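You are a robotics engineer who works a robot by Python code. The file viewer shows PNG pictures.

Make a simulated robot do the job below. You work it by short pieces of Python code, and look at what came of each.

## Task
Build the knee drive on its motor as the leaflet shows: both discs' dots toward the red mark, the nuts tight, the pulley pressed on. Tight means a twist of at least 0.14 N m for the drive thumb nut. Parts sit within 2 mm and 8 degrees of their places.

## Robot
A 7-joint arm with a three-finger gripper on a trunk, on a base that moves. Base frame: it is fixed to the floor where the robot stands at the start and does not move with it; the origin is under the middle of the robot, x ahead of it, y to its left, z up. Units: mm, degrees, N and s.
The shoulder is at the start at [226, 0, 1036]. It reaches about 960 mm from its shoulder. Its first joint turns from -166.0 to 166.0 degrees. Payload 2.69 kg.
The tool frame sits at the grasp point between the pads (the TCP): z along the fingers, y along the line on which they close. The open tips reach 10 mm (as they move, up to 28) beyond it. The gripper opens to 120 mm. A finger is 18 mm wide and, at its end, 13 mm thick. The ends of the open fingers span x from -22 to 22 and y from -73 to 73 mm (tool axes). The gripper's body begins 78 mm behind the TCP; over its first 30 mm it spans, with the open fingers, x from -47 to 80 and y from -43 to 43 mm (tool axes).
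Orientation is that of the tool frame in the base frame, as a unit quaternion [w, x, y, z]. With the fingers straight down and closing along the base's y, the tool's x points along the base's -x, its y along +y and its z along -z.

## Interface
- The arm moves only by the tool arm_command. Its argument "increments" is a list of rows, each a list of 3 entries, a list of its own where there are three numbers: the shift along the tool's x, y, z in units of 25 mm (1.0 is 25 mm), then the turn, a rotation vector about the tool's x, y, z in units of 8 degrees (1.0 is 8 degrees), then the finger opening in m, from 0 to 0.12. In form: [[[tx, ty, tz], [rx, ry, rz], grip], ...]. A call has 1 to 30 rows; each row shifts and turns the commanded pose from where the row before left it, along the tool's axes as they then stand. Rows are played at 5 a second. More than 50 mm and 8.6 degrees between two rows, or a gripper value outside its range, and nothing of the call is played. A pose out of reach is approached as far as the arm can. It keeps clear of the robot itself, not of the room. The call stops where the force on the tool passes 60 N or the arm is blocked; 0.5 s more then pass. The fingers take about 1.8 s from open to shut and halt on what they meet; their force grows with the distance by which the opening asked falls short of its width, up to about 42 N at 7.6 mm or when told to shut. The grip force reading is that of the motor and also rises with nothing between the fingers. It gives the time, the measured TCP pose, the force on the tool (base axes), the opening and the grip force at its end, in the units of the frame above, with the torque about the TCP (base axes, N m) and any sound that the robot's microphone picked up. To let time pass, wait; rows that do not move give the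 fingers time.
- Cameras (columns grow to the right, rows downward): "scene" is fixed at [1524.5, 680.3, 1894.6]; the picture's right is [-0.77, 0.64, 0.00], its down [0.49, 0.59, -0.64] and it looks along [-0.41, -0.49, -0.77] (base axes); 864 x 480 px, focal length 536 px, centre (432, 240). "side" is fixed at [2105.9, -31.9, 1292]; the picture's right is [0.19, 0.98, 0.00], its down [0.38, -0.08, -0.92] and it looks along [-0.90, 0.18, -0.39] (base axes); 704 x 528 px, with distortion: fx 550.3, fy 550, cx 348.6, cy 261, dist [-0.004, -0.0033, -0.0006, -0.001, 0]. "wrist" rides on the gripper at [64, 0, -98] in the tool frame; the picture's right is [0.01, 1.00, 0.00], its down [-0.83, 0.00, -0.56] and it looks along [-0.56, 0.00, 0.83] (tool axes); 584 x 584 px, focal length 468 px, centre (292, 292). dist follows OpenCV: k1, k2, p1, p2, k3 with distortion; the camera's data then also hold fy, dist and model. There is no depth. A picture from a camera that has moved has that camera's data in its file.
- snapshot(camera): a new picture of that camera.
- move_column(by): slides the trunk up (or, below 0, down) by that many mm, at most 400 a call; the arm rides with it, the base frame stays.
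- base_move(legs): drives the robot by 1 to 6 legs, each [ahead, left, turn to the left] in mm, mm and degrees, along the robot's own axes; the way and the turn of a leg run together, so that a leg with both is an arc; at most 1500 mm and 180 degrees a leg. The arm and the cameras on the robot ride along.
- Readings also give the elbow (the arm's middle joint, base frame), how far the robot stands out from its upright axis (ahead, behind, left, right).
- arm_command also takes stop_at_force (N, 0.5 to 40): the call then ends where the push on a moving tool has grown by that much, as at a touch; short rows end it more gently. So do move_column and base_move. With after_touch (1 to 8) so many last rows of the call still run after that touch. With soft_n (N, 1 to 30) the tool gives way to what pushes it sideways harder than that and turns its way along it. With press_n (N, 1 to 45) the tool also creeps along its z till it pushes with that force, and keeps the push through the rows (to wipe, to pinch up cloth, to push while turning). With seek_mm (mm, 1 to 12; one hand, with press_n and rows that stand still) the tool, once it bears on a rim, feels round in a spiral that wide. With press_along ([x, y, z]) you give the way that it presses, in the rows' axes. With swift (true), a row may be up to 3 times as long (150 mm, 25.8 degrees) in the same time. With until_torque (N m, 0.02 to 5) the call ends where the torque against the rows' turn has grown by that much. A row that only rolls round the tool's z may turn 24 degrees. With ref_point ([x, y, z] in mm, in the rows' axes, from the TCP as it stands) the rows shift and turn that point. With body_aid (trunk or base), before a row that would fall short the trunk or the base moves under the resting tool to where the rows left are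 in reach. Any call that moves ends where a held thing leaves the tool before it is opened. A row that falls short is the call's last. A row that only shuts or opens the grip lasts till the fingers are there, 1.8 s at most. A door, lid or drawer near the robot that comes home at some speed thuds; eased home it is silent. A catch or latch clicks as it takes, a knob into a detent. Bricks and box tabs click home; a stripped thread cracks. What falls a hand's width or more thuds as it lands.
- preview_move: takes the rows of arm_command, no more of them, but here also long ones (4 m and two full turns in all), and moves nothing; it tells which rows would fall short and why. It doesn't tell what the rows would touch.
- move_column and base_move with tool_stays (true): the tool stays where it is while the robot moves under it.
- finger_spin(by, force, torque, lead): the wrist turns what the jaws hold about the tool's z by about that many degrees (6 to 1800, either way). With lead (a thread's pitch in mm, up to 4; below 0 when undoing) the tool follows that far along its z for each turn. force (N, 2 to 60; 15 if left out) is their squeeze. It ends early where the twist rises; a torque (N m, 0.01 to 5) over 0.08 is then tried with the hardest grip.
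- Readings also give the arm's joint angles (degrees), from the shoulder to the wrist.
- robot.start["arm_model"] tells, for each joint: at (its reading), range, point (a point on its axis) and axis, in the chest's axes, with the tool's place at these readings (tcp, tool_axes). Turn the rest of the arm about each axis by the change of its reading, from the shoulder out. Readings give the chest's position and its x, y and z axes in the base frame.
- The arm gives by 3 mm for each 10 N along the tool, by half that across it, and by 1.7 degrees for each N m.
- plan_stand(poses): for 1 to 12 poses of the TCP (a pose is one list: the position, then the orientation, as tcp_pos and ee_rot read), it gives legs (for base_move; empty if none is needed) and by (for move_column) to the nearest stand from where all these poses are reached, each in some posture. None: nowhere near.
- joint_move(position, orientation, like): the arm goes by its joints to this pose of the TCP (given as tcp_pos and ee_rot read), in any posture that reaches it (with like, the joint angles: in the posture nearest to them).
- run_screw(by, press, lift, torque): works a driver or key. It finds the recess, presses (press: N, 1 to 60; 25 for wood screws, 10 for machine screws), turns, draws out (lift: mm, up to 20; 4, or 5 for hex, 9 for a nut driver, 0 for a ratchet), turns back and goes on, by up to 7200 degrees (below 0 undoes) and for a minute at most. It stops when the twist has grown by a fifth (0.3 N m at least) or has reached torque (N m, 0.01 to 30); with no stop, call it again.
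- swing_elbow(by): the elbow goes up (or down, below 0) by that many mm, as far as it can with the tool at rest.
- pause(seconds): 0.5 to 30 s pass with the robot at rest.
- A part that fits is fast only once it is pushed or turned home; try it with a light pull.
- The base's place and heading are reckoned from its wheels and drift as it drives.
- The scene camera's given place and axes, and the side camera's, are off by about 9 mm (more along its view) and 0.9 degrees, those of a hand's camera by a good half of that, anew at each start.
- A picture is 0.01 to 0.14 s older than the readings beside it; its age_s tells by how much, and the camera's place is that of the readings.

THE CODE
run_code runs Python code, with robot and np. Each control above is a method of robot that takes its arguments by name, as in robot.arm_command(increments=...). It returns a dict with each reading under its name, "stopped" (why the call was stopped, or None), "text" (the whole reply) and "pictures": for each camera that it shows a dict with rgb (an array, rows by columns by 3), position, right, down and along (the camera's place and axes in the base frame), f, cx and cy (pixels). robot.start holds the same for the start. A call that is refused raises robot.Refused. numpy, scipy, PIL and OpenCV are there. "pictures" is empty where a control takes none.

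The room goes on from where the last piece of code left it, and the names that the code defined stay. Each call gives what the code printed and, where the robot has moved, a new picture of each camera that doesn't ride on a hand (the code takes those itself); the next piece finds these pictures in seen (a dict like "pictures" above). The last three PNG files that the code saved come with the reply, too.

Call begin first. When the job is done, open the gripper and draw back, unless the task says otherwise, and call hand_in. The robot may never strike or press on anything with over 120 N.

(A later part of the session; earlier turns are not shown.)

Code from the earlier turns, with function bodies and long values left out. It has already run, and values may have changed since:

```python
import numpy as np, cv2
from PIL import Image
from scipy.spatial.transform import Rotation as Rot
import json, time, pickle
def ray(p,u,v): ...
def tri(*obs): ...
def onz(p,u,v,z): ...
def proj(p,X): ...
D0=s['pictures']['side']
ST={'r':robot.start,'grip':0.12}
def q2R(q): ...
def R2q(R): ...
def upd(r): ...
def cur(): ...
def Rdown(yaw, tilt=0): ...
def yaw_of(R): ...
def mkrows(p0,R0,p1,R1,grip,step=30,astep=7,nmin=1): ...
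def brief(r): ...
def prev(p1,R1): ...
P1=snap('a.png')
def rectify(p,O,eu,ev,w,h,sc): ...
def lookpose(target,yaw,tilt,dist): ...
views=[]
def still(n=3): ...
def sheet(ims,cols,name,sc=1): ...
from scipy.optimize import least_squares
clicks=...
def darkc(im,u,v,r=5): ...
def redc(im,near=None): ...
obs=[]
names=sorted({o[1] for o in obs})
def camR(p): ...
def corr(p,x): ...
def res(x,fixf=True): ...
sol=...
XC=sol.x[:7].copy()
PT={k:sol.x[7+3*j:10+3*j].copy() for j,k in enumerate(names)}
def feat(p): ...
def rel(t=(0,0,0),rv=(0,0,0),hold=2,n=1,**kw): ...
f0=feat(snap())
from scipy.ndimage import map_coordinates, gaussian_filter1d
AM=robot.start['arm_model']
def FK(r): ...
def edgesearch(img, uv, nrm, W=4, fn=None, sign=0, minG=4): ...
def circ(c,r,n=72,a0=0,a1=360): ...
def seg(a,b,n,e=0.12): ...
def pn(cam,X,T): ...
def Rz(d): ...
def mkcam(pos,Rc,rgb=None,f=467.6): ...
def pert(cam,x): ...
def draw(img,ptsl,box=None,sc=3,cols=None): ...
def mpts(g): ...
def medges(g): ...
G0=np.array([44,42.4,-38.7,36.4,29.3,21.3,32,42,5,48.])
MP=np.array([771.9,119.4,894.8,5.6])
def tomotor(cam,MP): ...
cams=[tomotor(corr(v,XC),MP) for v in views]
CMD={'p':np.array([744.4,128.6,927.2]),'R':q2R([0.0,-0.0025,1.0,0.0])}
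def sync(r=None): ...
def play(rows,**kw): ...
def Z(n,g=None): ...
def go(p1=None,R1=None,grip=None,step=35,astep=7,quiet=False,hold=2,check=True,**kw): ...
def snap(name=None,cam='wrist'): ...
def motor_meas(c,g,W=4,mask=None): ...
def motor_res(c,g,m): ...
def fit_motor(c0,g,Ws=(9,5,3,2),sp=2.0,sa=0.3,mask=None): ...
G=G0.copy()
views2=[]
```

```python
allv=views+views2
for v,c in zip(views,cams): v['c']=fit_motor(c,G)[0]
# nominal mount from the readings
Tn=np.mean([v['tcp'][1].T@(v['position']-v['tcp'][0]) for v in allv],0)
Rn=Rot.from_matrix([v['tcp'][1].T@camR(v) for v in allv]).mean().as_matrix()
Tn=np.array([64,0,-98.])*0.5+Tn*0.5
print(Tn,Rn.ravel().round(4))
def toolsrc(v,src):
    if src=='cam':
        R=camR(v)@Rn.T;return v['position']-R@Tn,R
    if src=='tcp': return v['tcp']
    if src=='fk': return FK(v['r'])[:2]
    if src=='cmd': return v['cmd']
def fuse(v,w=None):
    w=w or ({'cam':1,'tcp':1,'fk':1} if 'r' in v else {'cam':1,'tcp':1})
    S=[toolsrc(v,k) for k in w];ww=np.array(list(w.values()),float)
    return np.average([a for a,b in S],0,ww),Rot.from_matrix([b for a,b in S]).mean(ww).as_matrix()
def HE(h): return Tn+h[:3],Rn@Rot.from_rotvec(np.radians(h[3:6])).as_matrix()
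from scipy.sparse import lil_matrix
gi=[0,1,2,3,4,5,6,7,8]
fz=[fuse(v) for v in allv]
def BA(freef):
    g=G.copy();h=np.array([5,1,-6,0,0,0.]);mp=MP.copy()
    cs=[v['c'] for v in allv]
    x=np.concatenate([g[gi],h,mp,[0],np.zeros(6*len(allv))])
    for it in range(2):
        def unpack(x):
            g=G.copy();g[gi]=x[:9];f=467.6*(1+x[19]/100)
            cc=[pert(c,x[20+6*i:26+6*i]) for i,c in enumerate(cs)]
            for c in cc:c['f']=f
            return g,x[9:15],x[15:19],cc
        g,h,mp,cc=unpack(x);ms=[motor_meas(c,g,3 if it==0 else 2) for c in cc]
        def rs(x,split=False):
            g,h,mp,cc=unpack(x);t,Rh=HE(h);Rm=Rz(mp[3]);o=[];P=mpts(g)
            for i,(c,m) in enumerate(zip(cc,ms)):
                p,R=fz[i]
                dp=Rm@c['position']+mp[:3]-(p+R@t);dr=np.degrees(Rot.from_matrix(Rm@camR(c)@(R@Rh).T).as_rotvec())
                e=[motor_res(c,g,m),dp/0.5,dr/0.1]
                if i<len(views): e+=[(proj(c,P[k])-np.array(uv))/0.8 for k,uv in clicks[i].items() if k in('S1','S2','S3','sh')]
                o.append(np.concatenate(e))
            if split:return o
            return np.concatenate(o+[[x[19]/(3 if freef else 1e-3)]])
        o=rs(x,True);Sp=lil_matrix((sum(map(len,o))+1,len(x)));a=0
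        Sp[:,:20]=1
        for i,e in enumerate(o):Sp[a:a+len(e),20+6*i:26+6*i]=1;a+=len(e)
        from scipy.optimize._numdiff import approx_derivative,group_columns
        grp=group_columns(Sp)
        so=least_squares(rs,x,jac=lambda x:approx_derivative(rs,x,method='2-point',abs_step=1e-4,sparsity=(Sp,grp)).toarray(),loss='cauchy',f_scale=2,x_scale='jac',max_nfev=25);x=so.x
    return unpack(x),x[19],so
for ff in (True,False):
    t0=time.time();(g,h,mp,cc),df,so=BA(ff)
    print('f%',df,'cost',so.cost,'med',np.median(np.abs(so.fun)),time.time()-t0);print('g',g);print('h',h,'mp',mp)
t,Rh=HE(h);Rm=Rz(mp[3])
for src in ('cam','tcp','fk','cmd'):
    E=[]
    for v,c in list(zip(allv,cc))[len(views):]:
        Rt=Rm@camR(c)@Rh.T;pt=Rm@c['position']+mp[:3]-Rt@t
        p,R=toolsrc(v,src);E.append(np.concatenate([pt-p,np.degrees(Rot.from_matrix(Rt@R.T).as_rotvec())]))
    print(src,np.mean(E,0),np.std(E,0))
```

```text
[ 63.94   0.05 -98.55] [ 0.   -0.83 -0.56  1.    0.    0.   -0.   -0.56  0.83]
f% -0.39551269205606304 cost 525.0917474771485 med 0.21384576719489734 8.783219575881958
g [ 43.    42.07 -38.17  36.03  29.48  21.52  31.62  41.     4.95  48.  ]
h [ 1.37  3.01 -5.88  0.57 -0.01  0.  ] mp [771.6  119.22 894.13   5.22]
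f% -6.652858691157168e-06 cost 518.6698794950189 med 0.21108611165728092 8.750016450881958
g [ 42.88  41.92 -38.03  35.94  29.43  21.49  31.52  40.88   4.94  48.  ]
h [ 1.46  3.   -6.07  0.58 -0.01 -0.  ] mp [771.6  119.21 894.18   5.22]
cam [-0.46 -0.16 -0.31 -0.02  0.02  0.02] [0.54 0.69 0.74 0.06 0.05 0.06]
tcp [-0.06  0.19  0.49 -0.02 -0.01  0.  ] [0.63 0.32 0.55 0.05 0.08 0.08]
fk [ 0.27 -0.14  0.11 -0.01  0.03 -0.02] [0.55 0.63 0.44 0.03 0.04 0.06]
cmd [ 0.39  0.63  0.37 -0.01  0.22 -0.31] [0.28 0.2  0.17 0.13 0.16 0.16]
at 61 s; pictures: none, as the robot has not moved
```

```python
G=np.array([43.0,42.04,-38.12,36.0,29.5,21.5,31.6,41.0,4.95,48]);MP=mp.copy();HEt,HER=HE(np.array([1.42,3.0,-5.9,0.58,-0.01,0]))
TCAM=mkcam(HEt,HER)
def camof(v,w=None):
    p,R=fuse(v,w or {'cam':1,'tcp':1,'fk':1})
    return mkcam(p+R@HEt,R@HER,v['rgb'])
def tool_from_cam(c):
    R=camR(c)@HER.T;return c['position']-R@HEt,R
# correct the bias of the tracked command
CMD['p']=CMD['p']+np.array([0.39,0.63,0.37]);CMD['R']=Rot.from_rotvec(np.radians([0,0.22,-0.31])).as_matrix()@CMD['R']
go([640,130,1000],Rdown(0))
FV={}
for gp in (0.07,0.048,0.03,0.016,0.0):
    r=play(Z(3,gp));r=play(Z(3,gp));FV[gp]=snap();print(gp,r['opening'],r['grip_force'])
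sheet([FV[k]['rgb'] for k in FV],3,'a.png')
pickle.dump(dict(G=G,MP=MP,HEt=HEt,HER=HER,Tn=Tn,Rn=Rn),open('cal.pkl','wb'))
```

```text
t 62.4 p [640.4, 130.5, 999.1] yaw -0.0 z [0.0, -0.004, -1.0] F [-0.5, 0.1, -0.5] T [0.02, 0.01, 0.0] open 120.1 gf 0.0 stop None
    ['mean force: [-0.4, 0.64, 0.14]', "joints allow a turn about the tool's z of: [280.0, -70.0]"]
0.07 69.5 0.1
0.048 47.1 0.2
0.03 29.8 0.1
0.016 15.5 0.1
0.0 0.0 34.1
at 72 s; pictures: scene, side, a.png
```

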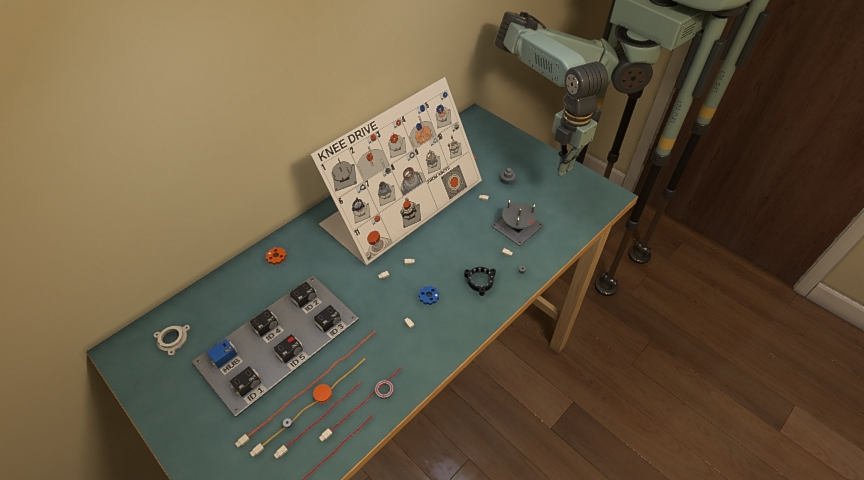

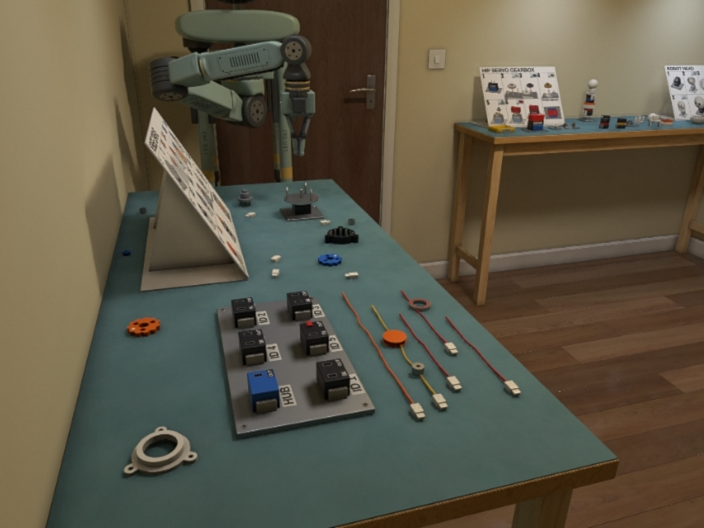

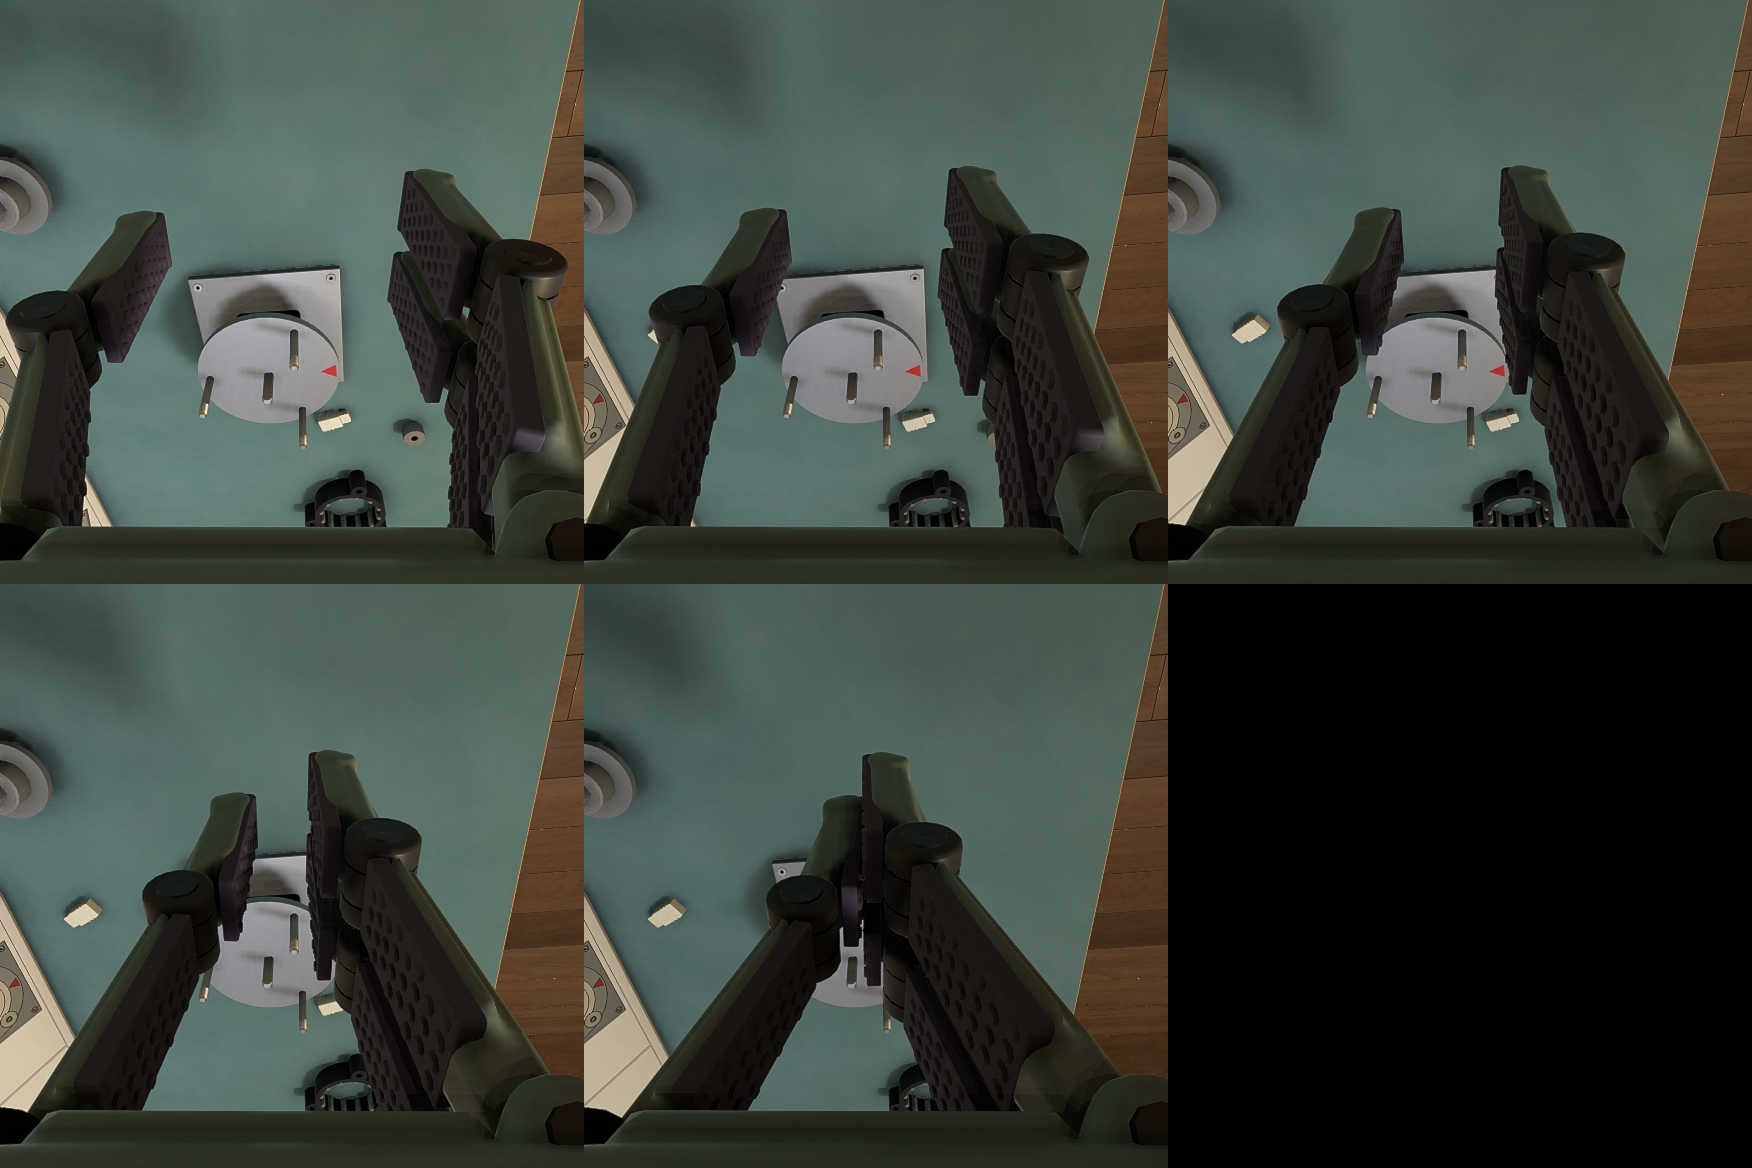

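```python
def gam(im,g=0.55): return (255*(im/255.)**g).astype(np.uint8)
def ony(c,u,v,y):
    o,d=ray(c,u,v);return o+d*(y-o[1])/d[1]
def grid(img,box,sc,step=10):
    o=draw(img,[],box,sc);x0,y0,x1,y1=[int(b) for b in box]
    for x in range((x0//step+1)*step,x1,step):
        X=int((x-x0)*sc+(sc-1)/2);cv2.line(o,(X,0),(X,8),(255,255,0),1)
        if x%(2*step)==0: cv2.putText(o,str(x),(X-14,22),0,0.45,(255,255,0),1)
    for y in range((y0//step+1)*step,y1,step):
        Y=int((y-y0)*sc+(sc-1)/2);cv2.line(o,(0,Y),(8,Y),(255,255,0),1)
        if y%(2*step)==0: cv2.putText(o,str(y),(10,Y+5),0,0.45,(255,255,0),1)
    return o
im=gam(FV[0.07]['rgb'])
Image.fromarray(np.hstack([grid(im,(60,150,200,420),4),grid(im,(370,150,510,420),4)])).save('a.png')
im=gam(FV[0.016]['rgb'])
Image.fromarray(grid(im,(170,150,400,420),4)).save('b.png')
for n,uv,y in [('L tip near',(165,213),-34.75),('L tip far',(172,264),-34.75),('R1 tip near',(405,172),34.75),('R1 tip far',(398,227),34.75),('R2 near',(392,253),34.75),('R2 far',(388,299),34.75)]:
    print(n,ony(TCAM,*uv,y))
print(proj(TCAM,[0,0,20]),proj(TCAM,[0,0,28]))
```

```text
L tip near [  7.98 -34.75  26.21]
L tip far [ -9.12 -34.75  25.25]
R1 tip near [22.25 34.75 22.37]
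R1 tip far [ 5.93 34.75 21.49]
R2 near [-4.33 34.75 24.37]
R2 far [-19.55  34.75  21.23]
[280.33 246.73] [280.84 234.81]
at 72 s; pictures: a.png, b.png
```

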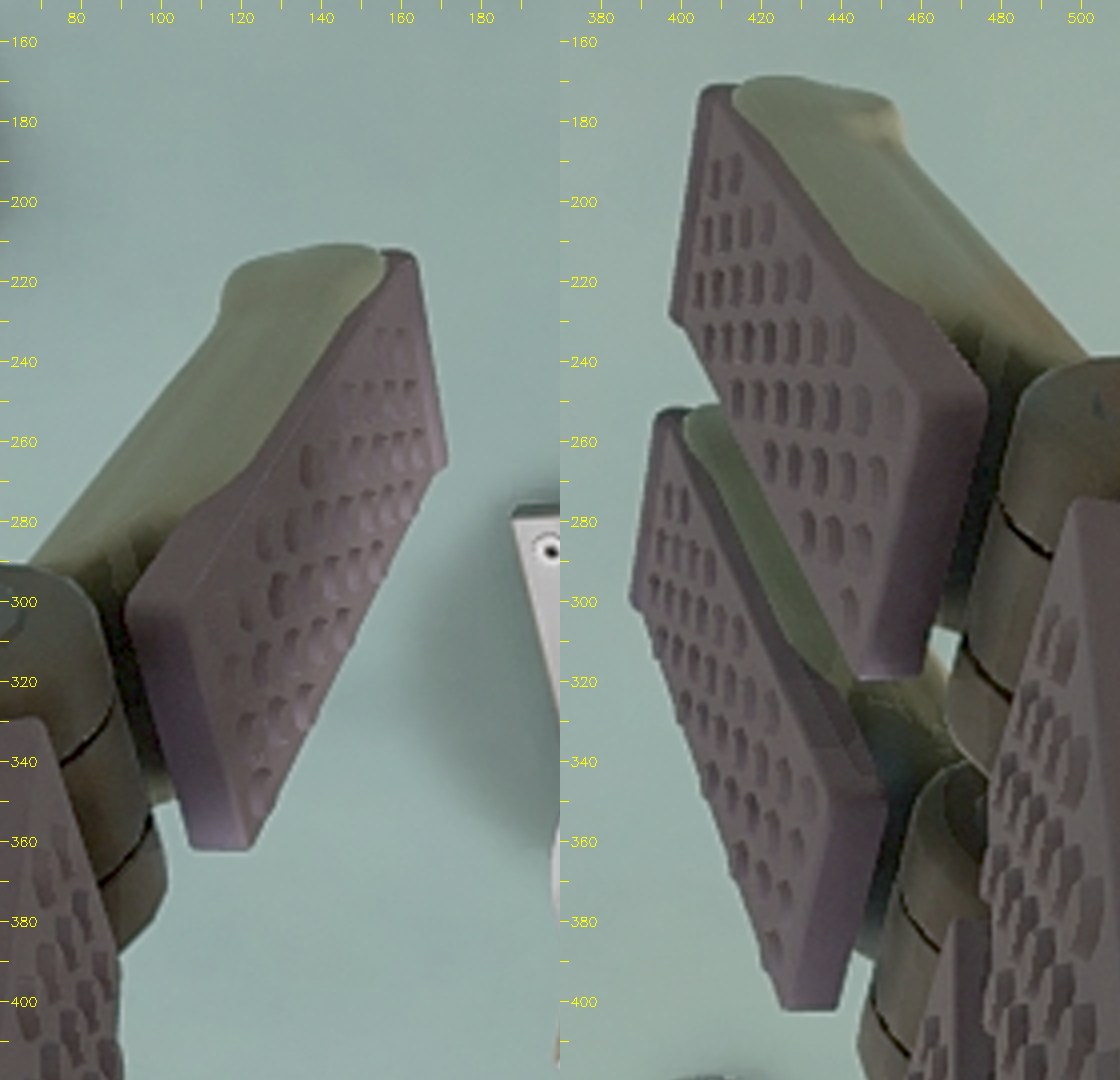

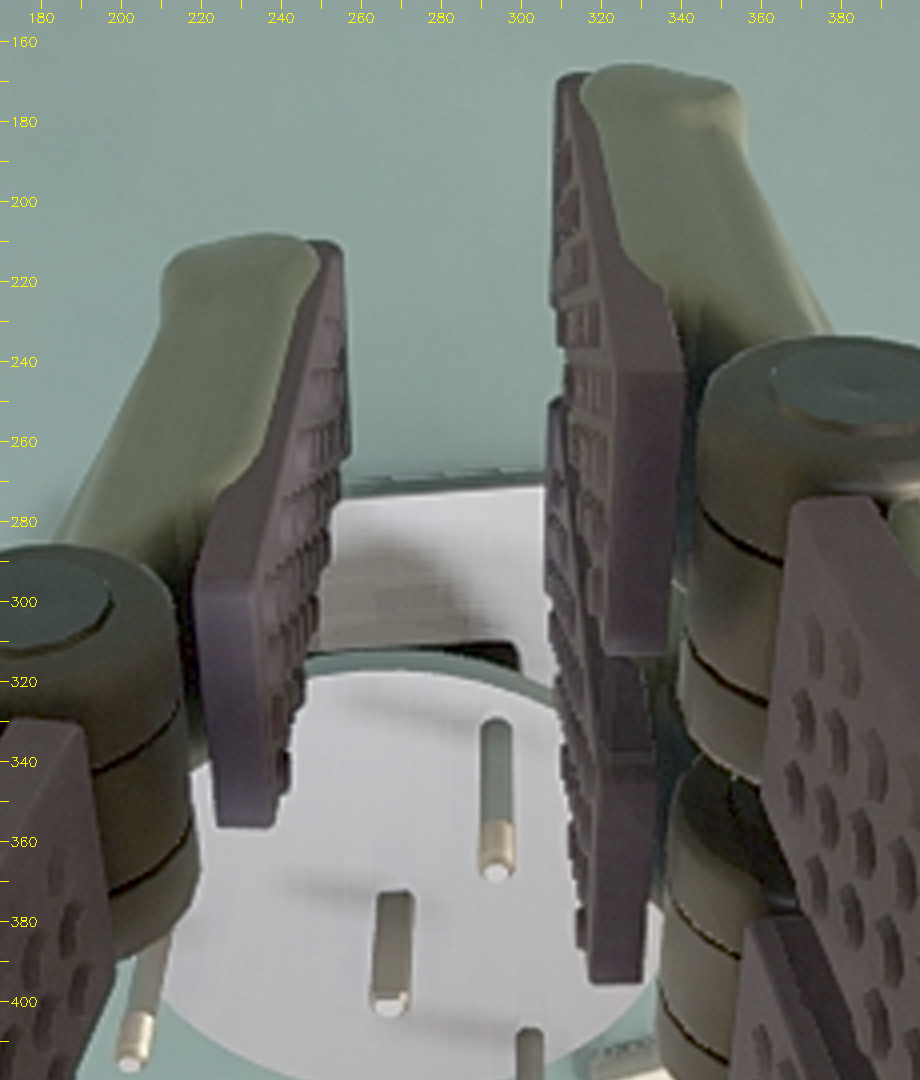

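```python
def grip(g,n=2):
    r=play(Z(1,g)+Z(n,g));return r
def descend(d,step=1.0,F=3,**kw):
    n=int(np.ceil(d/step));rows=[[[0,0,d/n/25],[0,0,0],float(ST['grip'])]]*n
    return play(rows,stop_at_force=F,**kw)
def wait(t=0.6):
    return upd(robot.pause(seconds=t))
for gp in (0.018,0.05):
    grip(gp);go([640,130,890],Rdown(0),quiet=True)
    r=descend(15,0.6,2.5);brief(r);r=wait();brief(r);print(FK(r)[0],fuse(snap())[0])
    go([640,130,900],Rdown(0),quiet=True)
grip(0.1)
P1['tcp']=(np.array([760.4,120.9,1059.6]),Rdown(-60.2,30))
c1=mkcam(P1['tcp'][0]+P1['tcp'][1]@HEt,P1['tcp'][1]@HER);print('cam',onz(c1,50,173,857),'hub',onz(c1,31,78,900))
print('nut3',onz(D0,143,210,858),'blue cam',onz(D0,126.5,253,855))
```

```text
t 79.2 p [640.6, 130.1, 878.0] yaw -0.0 z [0.0, -0.004, -1.0] F [-0.3, 0.2, 0.2] T [-0.03, -0.01, 0.01] open 18.1 gf 0.0 stop stopped in row 22: the force on the tool changed by as much as was asked; the commanded pose now lies on the row's line, as far along as the tool got
    ["joints allow a turn about the tool's z of: [280.0, -60.0]", "stopped in row 22: the force on the tool changed by as much as was asked; the commanded pose now lies on the row's line, as far along as the tool got"]
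t 79.8 p [640.6, 130.1, 878.1] yaw -0.0 z [0.0, -0.004, -1.0] F [-0.7, -0.6, -0.2] T [-0.04, -0.03, 0.04] open 18.1 gf 0.0 stop None
    ['mean force: [0.19, -0.03, 0.14]']
[640.04 130.05 878.32] [640.23 130.21 878.29]
t 87.3 p [638.7, 130.1, 877.8] yaw 0.0 z [0.002, 0.004, -1.0] F [-0.3, 0.6, 0.2] T [0.01, 0.0, 0.0] open 50.1 gf 0.0 stop stopped in row 23: the force on the tool changed by as much as was asked; the commanded pose now lies on the row's line, as far along as the tool got
    ["joints allow a turn about the tool's z of: [280.0, -60.0]", "stopped in row 23: the force on the tool changed by as much as was asked; the commanded pose now lies on the row's line, as far along as the tool got"]
t 87.9 p [638.7, 130.1, 877.9] yaw 0.0 z [0.002, 0.004, -1.0] F [0.6, -0.5, 0.2] T [0.0, -0.01, -0.01] open 50.1 gf 0.0 stop None
    ['mean force: [-0.05, -0.13, 0.26]']
[640.14 129.5  878.1 ] [639.34 129.99 878.36]
cam [ 686.17 -142.35  857.  ] hub [673.31  -4.74 900.  ]
nut3 [ 677.05 -288.88  858.  ] blue cam [ 968.34 -282.31  855.  ]
at 90 s; pictures: scene, side
```

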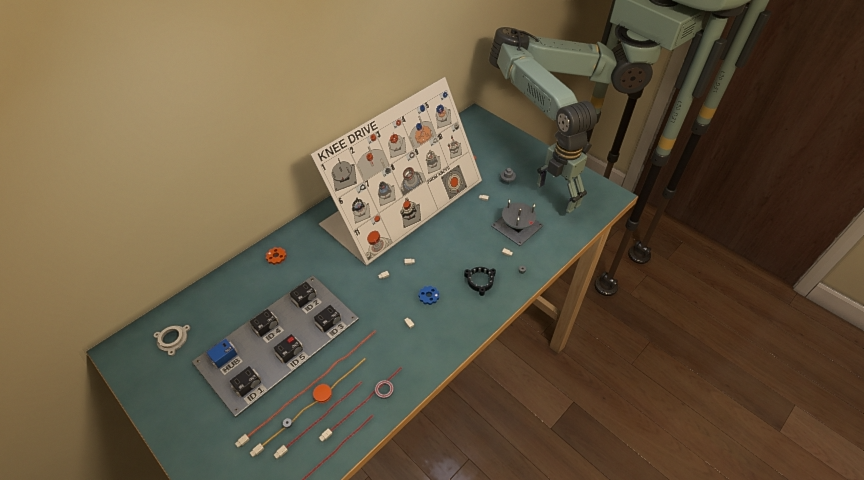

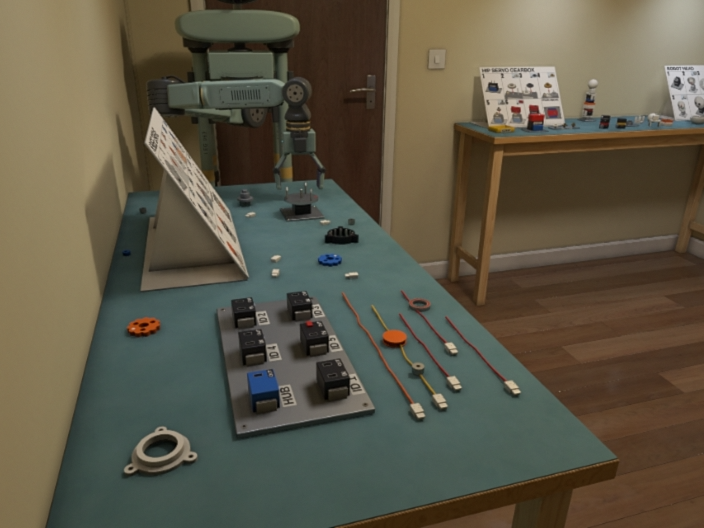

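```python
RNG=np.array(AM['range'])
AX=[np.array(a)/np.linalg.norm(a) for a in AM['axis']];PTS=[np.array(a) for a in AM['point']]
_T=np.array(AM['tool_axes']).T;_u,_,_vt=np.linalg.svd(_T);TA=_u@_vt
def rotm(a,q):
    K=np.array([[0,-a[2],a[1]],[a[2],0,-a[0]],[-a[1],a[0],0]]);return np.eye(3)+np.sin(q)*K+(1-np.cos(q))*K@K
def fkq(qd,chest=None):
    cp,Ca=chest if chest is not None else (np.array(ST['r']['chest position']),np.array(ST['r']['chest axes']).T)
    q=np.radians(np.array(qd)-np.array(AM['at']));R=np.eye(3);t=np.zeros(3);pts=[]
    for i in range(7):
        pts.append(R@PTS[i]+t);Ri=rotm(AX[i],q[i]);t=R@(PTS[i]-Ri@PTS[i])+t;R=R@Ri
    return cp+Ca@(R@np.array(AM['tcp'])+t),Ca@R@TA,np.array([cp+Ca@x for x in pts])
def ik(p,R,q0,chest=None,w=0.02):
    q0=np.clip(np.array(q0,float),RNG[:,0]+1.01,RNG[:,1]-1.01)
    def f(q):
        a,b,_=fkq(q,chest);return np.concatenate([a-p,np.degrees(Rot.from_matrix(b@R.T).as_rotvec())*5,(q-q0)*w])
    so=least_squares(f,q0,bounds=(RNG[:,0]+1,RNG[:,1]-1));return so.x,np.linalg.norm(so.fun[:6])
print(ST['r']['joint angles'],ST['r']['elbow'])
for p,R in [([640,130,1000],Rdown(0)),([686,-142,880],Rdown(0)),([686,-142,880],Rdown(-90)),([677,-289,880],Rdown(-90)),([772,119,920],Rdown(0)),([772,119,920],Rdown(90)),([772,119,920],Rdown(-90))]:
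    q,e=ik(np.array(p),R,[-45,105,80,100,75,100,90-yaw_of(R)*0]);print(p,round(yaw_of(R)),q,round(e,2),fkq(q)[2][3])
```

```text
[41.5, 100.7, -81.3, 115.1, -76.5, 93.4, -105.2] [511.9, -208.0, 1107.2]
[640, 130, 1000] 0 [-71.63  97.84  65.   108.57  73.7  110.69 138.31] 0.01 [ 368.63  326.24 1098.96]
[686, -142, 880] 0 [-36.69  97.77  83.93 106.44  80.82  93.56 109.54] 0.0 [ 533.11  184.53 1087.44]
[686, -142, 880] -90 [-33.1   91.6   79.12 118.36  90.01 101.81 171.  ] 100.0 [ 546.76  167.23 1051.77]
[677, -289, 880] -90 [-14.82  92.79  80.89 104.2   90.01  98.69 171.  ] 67.28 [ 582.81   58.05 1058.14]
[772, 119, 920] 0 [-56.41  98.75  81.52  86.9   81.62  98.84 148.2 ] 0.01 [ 452.    276.23 1095.01]
[772, 119, 920] 90 [-56.87 102.68  85.6   86.9   77.54  94.95  58.93] 0.0 [ 447.62  274.21 1116.72]
[772, 119, 920] -90 [-60.35 123.   108.15 127.31 108.76  55.15 171.  ] 222.04 [ 407.98  250.81 1221.93]
at 90 s; pictures: none, as the robot has not moved
```

```python
pF=np.array([950,150,1200.]);RF=Rdown(10,55)
qa,e1=ik(pF,RF,[20,115,-60,60,-60,80,-60]);qb,e2=ik(pF,RF,[-40,115,60,60,60,80,60])
print(qa,e1,qb,e2)
for t in np.linspace(0,1,9):
    a,b,c=fkq(qa+(qb-qa)*t);print(round(t,2),a,b[:,2],c[3],c[5])
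go([700,130,1100],Rdown(0,10))
r=go(pF,RF);print(r['joint angles'],r['elbow'])
```

```text
[  29.59  121.71  -83.49   72.25  -96.18   61.49 -136.93] 0.008127532220585291 [-54.01 120.12  81.42  72.24  94.98  60.58 141.39] 0.008848212885735169
0.0 [ 950.  150. 1200.] [ 0.81  0.14 -0.57] [ 508.35 -119.9  1227.74] [ 760.12  116.54 1335.06]
0.12 [ 760.27  374.87 1327.43] [ 0.44  0.76 -0.48] [ 518.85  -68.42 1236.97] [ 656.48  196.67 1440.94]
0.25 [ 497.12  425.64 1484.95] [-0.22  0.96 -0.19] [ 520.77  -21.19 1244.49] [ 549.33  200.36 1528.94]
0.38 [ 286.13  277.72 1617.69] [-0.81  0.57  0.13] [ 517.31   21.73 1249.17] [ 476.81  143.02 1587.5 ]
0.5 [ 240.4    14.94 1672.84] [-0.94 -0.18  0.27] [ 510.6    61.9  1250.28] [ 462.86   57.66 1608.77]
0.62 [ 385.02 -210.99 1627.08] [-0.53 -0.83  0.16] [ 501.07  101.59 1247.52] [ 510.27  -15.21 1589.7 ]
0.75 [ 637.69 -269.63 1498.74] [ 0.16 -0.98 -0.14] [ 487.31  142.68 1241.08] [ 600.01  -39.71 1532.37]
0.88 [ 861.49 -126.2  1337.89] [ 0.7  -0.56 -0.45] [ 466.67  185.67 1231.65] [ 696.93    4.61 1443.82]
1.0 [ 950.  150. 1200.] [ 0.81  0.14 -0.57] [ 436.18  229.13 1220.28] [ 760.15  116.51 1335.09]
t 91.7 p [701.3, 131.4, 1101.5] yaw 0.1 z [0.173, 0.002, -0.985] F [0.3, -0.7, 0.1] T [0.0, 0.01, 0.01] open 99.7 gf 0.1 stop None
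    ['mean force: [0.28, 0.03, 0.85]', "joints allow a turn about the tool's z of: [290.0, -60.0]"]
t 93.9 p [950.7, 148.8, 1200.8] yaw 9.9 z [0.806, 0.141, -0.575] F [0.6, 0.1, -0.3] T [0.01, 0.03, -0.01] open 99.7 gf 0.1 stop None
    ['mean force: [1.09, 0.22, 0.67]', "joints allow a turn about the tool's z of: [340.0, -30.0]"]
[26.2, 110.3, -68.8, 71.7, -111.2, 73.0, -140.1] [541.0, -118.8, 1174.7]
at 94 s; pictures: scene, side
```

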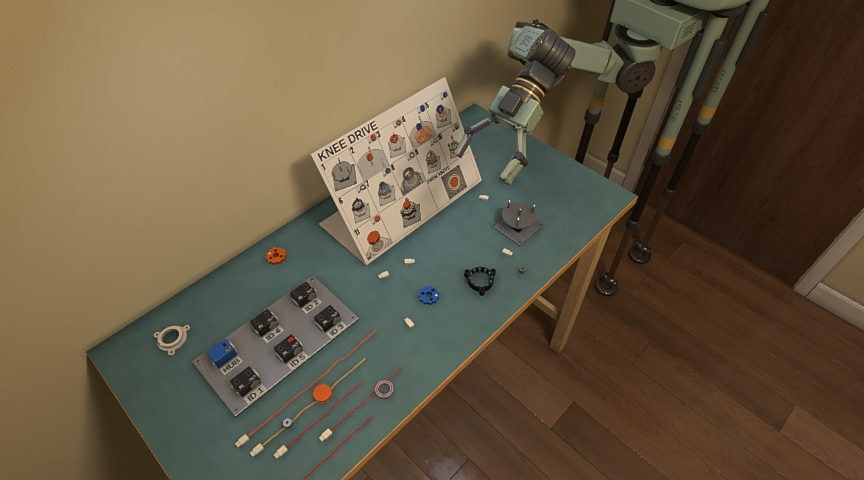

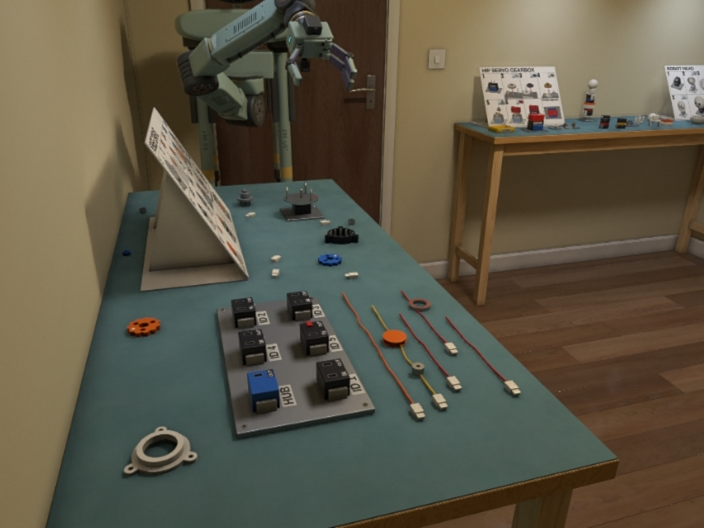

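```python
pF=np.array([880,280,1520.]);RF=Rdown(22,110)
r=go(pF,RF);print(r['joint angles'],r['elbow'])
qa=np.array(r['joint angles'])
for like in ([-50,110,60,60,60,40,60],[-50,110,60,60,-60,-40,-60],[-25,100,0,60,0,-40,0]):
    qb,e2=ik(pF,RF,like);print(qb,e2)
    L=[fkq(qa+(qb-qa)*t) for t in np.linspace(0,1,11)]
    print(' dev',max(np.linalg.norm(a-pF) for a,b,c in L),'elbow zmin',min(c[3][2] for a,b,c in L))
```

```text
t 96.6 p [880.9, 278.1, 1519.9] yaw 22.0 z [0.873, 0.353, 0.338] F [-0.3, 0.4, 0.6] T [-0.01, -0.02, 0.03] open 99.7 gf 0.1 stop None
    ['mean force: [-0.13, 0.12, 0.99]', "joints allow a turn about the tool's z of: [320.0, -60.0]"]
[14.9, 117.4, -58.9, 67.9, -150.7, 42.5, -123.3] [532.4, -52.2, 1217.1]
[-65.63 123.    66.72  68.21 146.03  36.56 114.82] 0.007545423716623962
 dev 655.4489516805296 elbow zmin 1216.613225167544
[-62.9  118.29  60.33  68.19 -31.86 -39.41 -58.  ] 0.005593321683740495
 dev 534.4014321645673 elbow zmin 1216.613225167544
[-23.95  95.45   0.29  68.21  -2.16 -53.65   0.32] 0.0024372938951963815
 dev 287.5878022851077 elbow zmin 1104.0581575939282
at 97 s; pictures: scene, side
```

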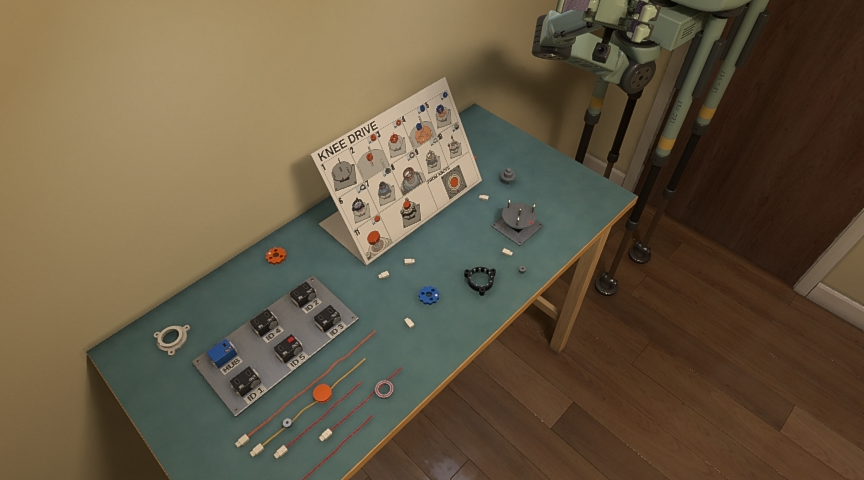

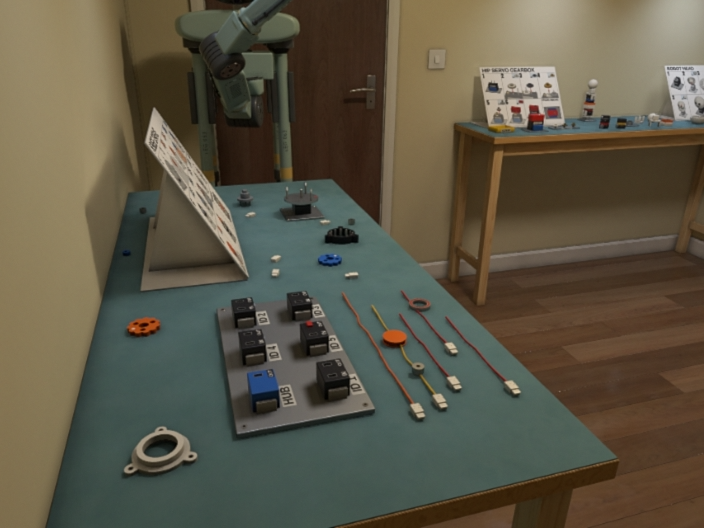

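```python
def jm(q):
    p,R,_=fkq(q)
    r=upd(robot.joint_move(position=[float(x) for x in p],orientation=R2q(R),like=[float(x) for x in q]))
    CMD['p']=p;CMD['R']=R
    print(np.round(q).tolist(),'->',r['joint angles'],r['tcp_pos'],r['elbow'],r['stopped']);return r
for q in ([15,117,-59,68,-150,10,-123],[15,117,-59,68,30,-10,57],[-5,102,-30,68,15,-35,28],[-24,96,0,68,-2,-50,0],[-44,102,30,68,-20,-48,-28],[-62,117,60,68,-35,-42,-55]):
    r=jm(q)
    if r['stopped']:break
```

```text
[15, 117, -59, 68, -150, 10, -123] -> [14.7, 116.6, -58.5, 68.1, -148.8, 10.3, -125.0] [791.9, 353.5, 1568.4] [536.4, -52.6, 1212.2] None
[15, 117, -59, 68, 30, -10, 57] -> [14.8, 116.6, -58.3, 68.0, 33.0, -10.1, 53.2] [790.8, 354.4, 1569.0] [536.3, -49.8, 1212.7] None
[-5, 102, -30, 68, 15, -35, 28] -> [12.4, 117.6, -58.2, 68.3, 13.4, -28.9, 69.8] [821.1, 325.2, 1579.5] [537.0, -36.5, 1218.4] None
[-24, 96, 0, 68, -2, -50, 0] -> [-6.0, 99.6, -24.8, 68.3, 9.7, -48.7, 23.9] [872.6, 280.3, 1539.2] [571.1, 53.8, 1130.8] None
[-44, 102, 30, 68, -20, -48, -28] -> [-57.9, 114.0, 52.6, 67.7, -29.7, -40.1, -51.6] [882.2, 255.0, 1534.1] [415.4, 257.1, 1200.5] None
[-62, 117, 60, 68, -35, -42, -55] -> [-63.8, 120.0, 64.4, 68.0, -36.7, -39.8, -59.4] [890.7, 286.5, 1497.6] [391.7, 256.0, 1229.2] None
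at 109 s; pictures: scene, side
```

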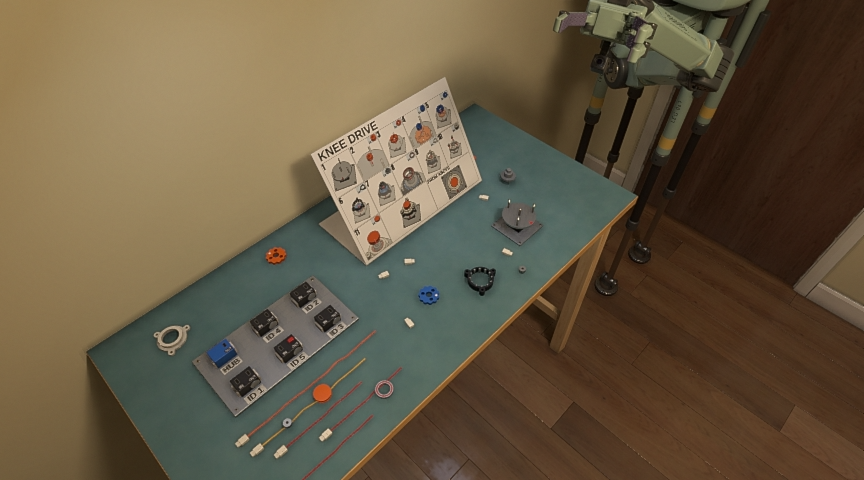

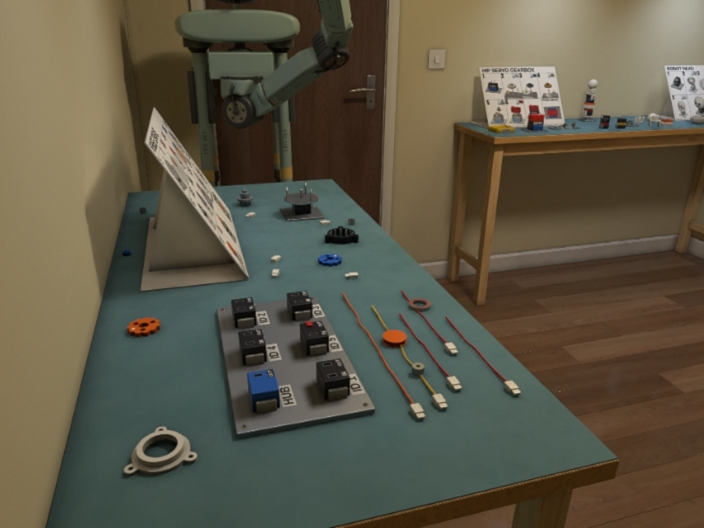

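```python
r=go([850,80,1300],Rdown(0,60),grip=0.06);print(r['joint angles'],r['elbow'])
r=go([650,-60,1100],Rdown(0,10));print(r['joint angles'],r['elbow'])
r=go([600,-200,1030],Rdown(-10,10));print(r['joint angles'],r['elbow'])
grip(0.12)
V1=snap('a.png')
```

```text
t 111.7 p [849.3, 78.4, 1300.6] yaw -0.0 z [0.866, 0.0, -0.5] F [-0.5, -0.2, -0.2] T [0.01, 0.01, -0.03] open 59.7 gf 0.0 stop None
    ['mean force: [-0.38, -0.31, -0.62]', "joints allow a turn about the tool's z of: [210.0, -170.0]"]
[-54.9, 110.1, 49.3, 86.2, -73.0, -82.0, -34.9] [437.3, 254.1, 1179.6]
t 114.1 p [649.7, -60.7, 1099.5] yaw 0.0 z [0.175, 0.004, -0.985] F [0.1, -0.2, -0.1] T [0.01, -0.03, 0.01] open 59.7 gf 0.0 stop None
    ['mean force: [-1.01, -0.38, -1.14]', "joints allow a turn about the tool's z of: [240.0, -110.0]"]
[-49.8, 110.8, 58.1, 106.5, -111.3, -108.1, -65.5] [461.3, 233.2, 1182.8]
t 115.7 p [601.0, -199.3, 1030.9] yaw -10.0 z [0.173, -0.033, -0.984] F [0.8, 1.4, 0.2] T [-0.03, -0.01, 0.0] open 59.7 gf 0.0 stop None
    ['mean force: [-0.19, -1.12, -0.29]', "joints allow a turn about the tool's z of: [250.0, -100.0]"]
[-33.7, 111.0, 66.4, 114.9, -109.4, -98.5, -76.8] [517.2, 157.3, 1178.0]
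at 118 s; pictures: scene, side, a.png
```

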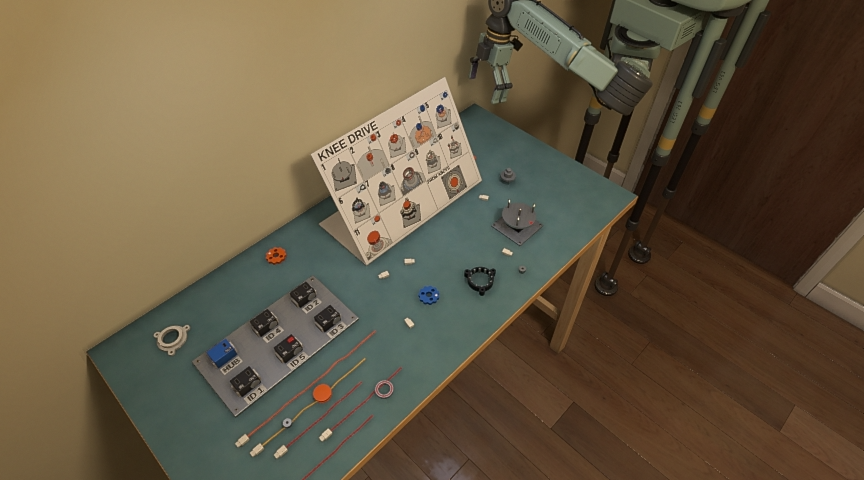

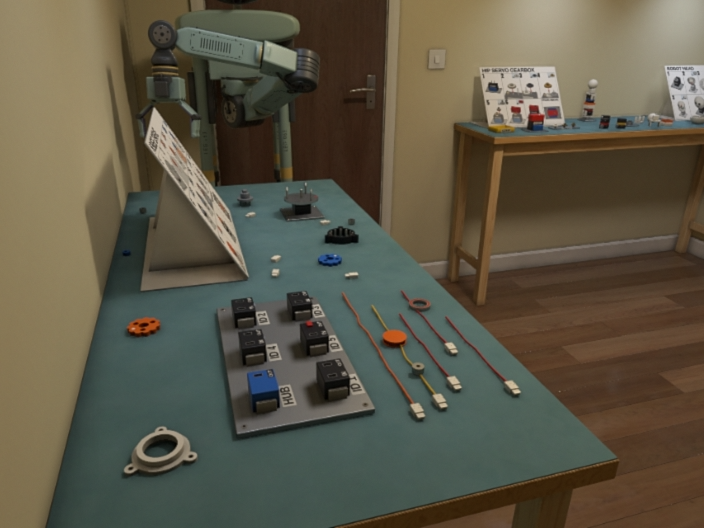

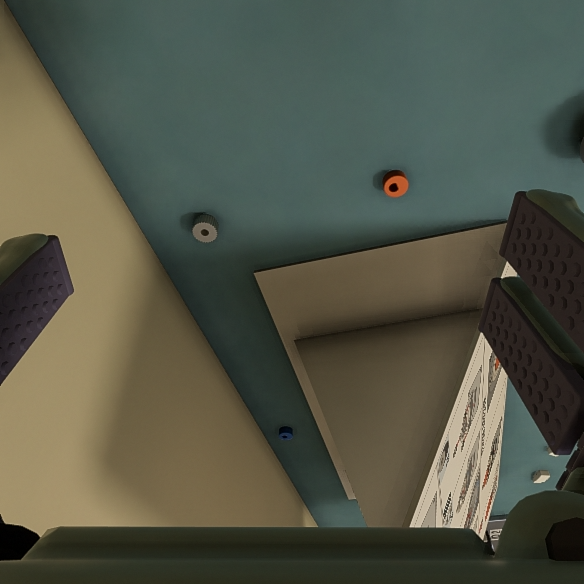

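```python
r=go([610,-235,1060],Rdown(0,40));V2=snap('a.png')
r=go([600,-150,1130],Rdown(-20,35));V3=snap('b.png')
r=go([590,-230,1180],Rdown(0,20));V4=snap('c.png')
c=camof(V1)
for n,uv,z in [('ocam',(396,186),858),('nut',(205,232),862),('bcam',(286,435),858),('base corner',(254,272),852),('base far',(350,500),852),('edge0',(4,0),850),('edge1',(140,230),850),('edge2',(318,526),850),('supp',(295,341),852),('front',(507,223),852)]:
    print(n,onz(c,*uv,z))
```

```text
t 119.3 p [610.4, -234.8, 1061.2] yaw 0.1 z [0.645, 0.003, -0.765] F [0.2, -0.5, -0.2] T [0.0, 0.01, 0.02] open 119.6 gf 0.1 stop None
    ['mean force: [-0.09, -0.12, 0.08]', "joints allow a turn about the tool's z of: [270.0, -70.0]"]
t 120.8 p [600.1, -149.7, 1129.9] yaw -20.1 z [0.538, -0.198, -0.819] F [0.2, -0.6, 0.7] T [-0.01, -0.03, -0.02] open 119.6 gf 0.0 stop None
    ['mean force: [0.0, 0.59, 0.52]', "joints allow a turn about the tool's z of: [230.0, -110.0]"]
t 122.1 p [590.8, -230.2, 1180.6] yaw 0.2 z [0.341, 0.001, -0.94] F [-0.1, -0.3, -0.7] T [-0.01, 0.04, 0.02] open 119.6 gf 0.1 stop None
    ['mean force: [-0.35, -0.45, 0.2]', "joints allow a turn about the tool's z of: [250.0, -80.0]"]
ocam [ 683.22 -144.13  858.  ]
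nut [ 694.86 -273.58  862.  ]
bcam [ 973.76 -268.02  858.  ]
base corner [ 743.94 -251.29  852.  ]
base far [1166.69 -214.38  852.  ]
edge0 [ 547.82 -335.43  850.  ]
edge1 [ 693.6  -322.92  850.  ]
edge2 [1256.71 -270.23  850.  ]
supp [ 828.23 -233.71  852.  ]
front [729.25 -67.97 852.  ]
at 122 s; pictures: scene, side, a.png, b.png, c.png
```

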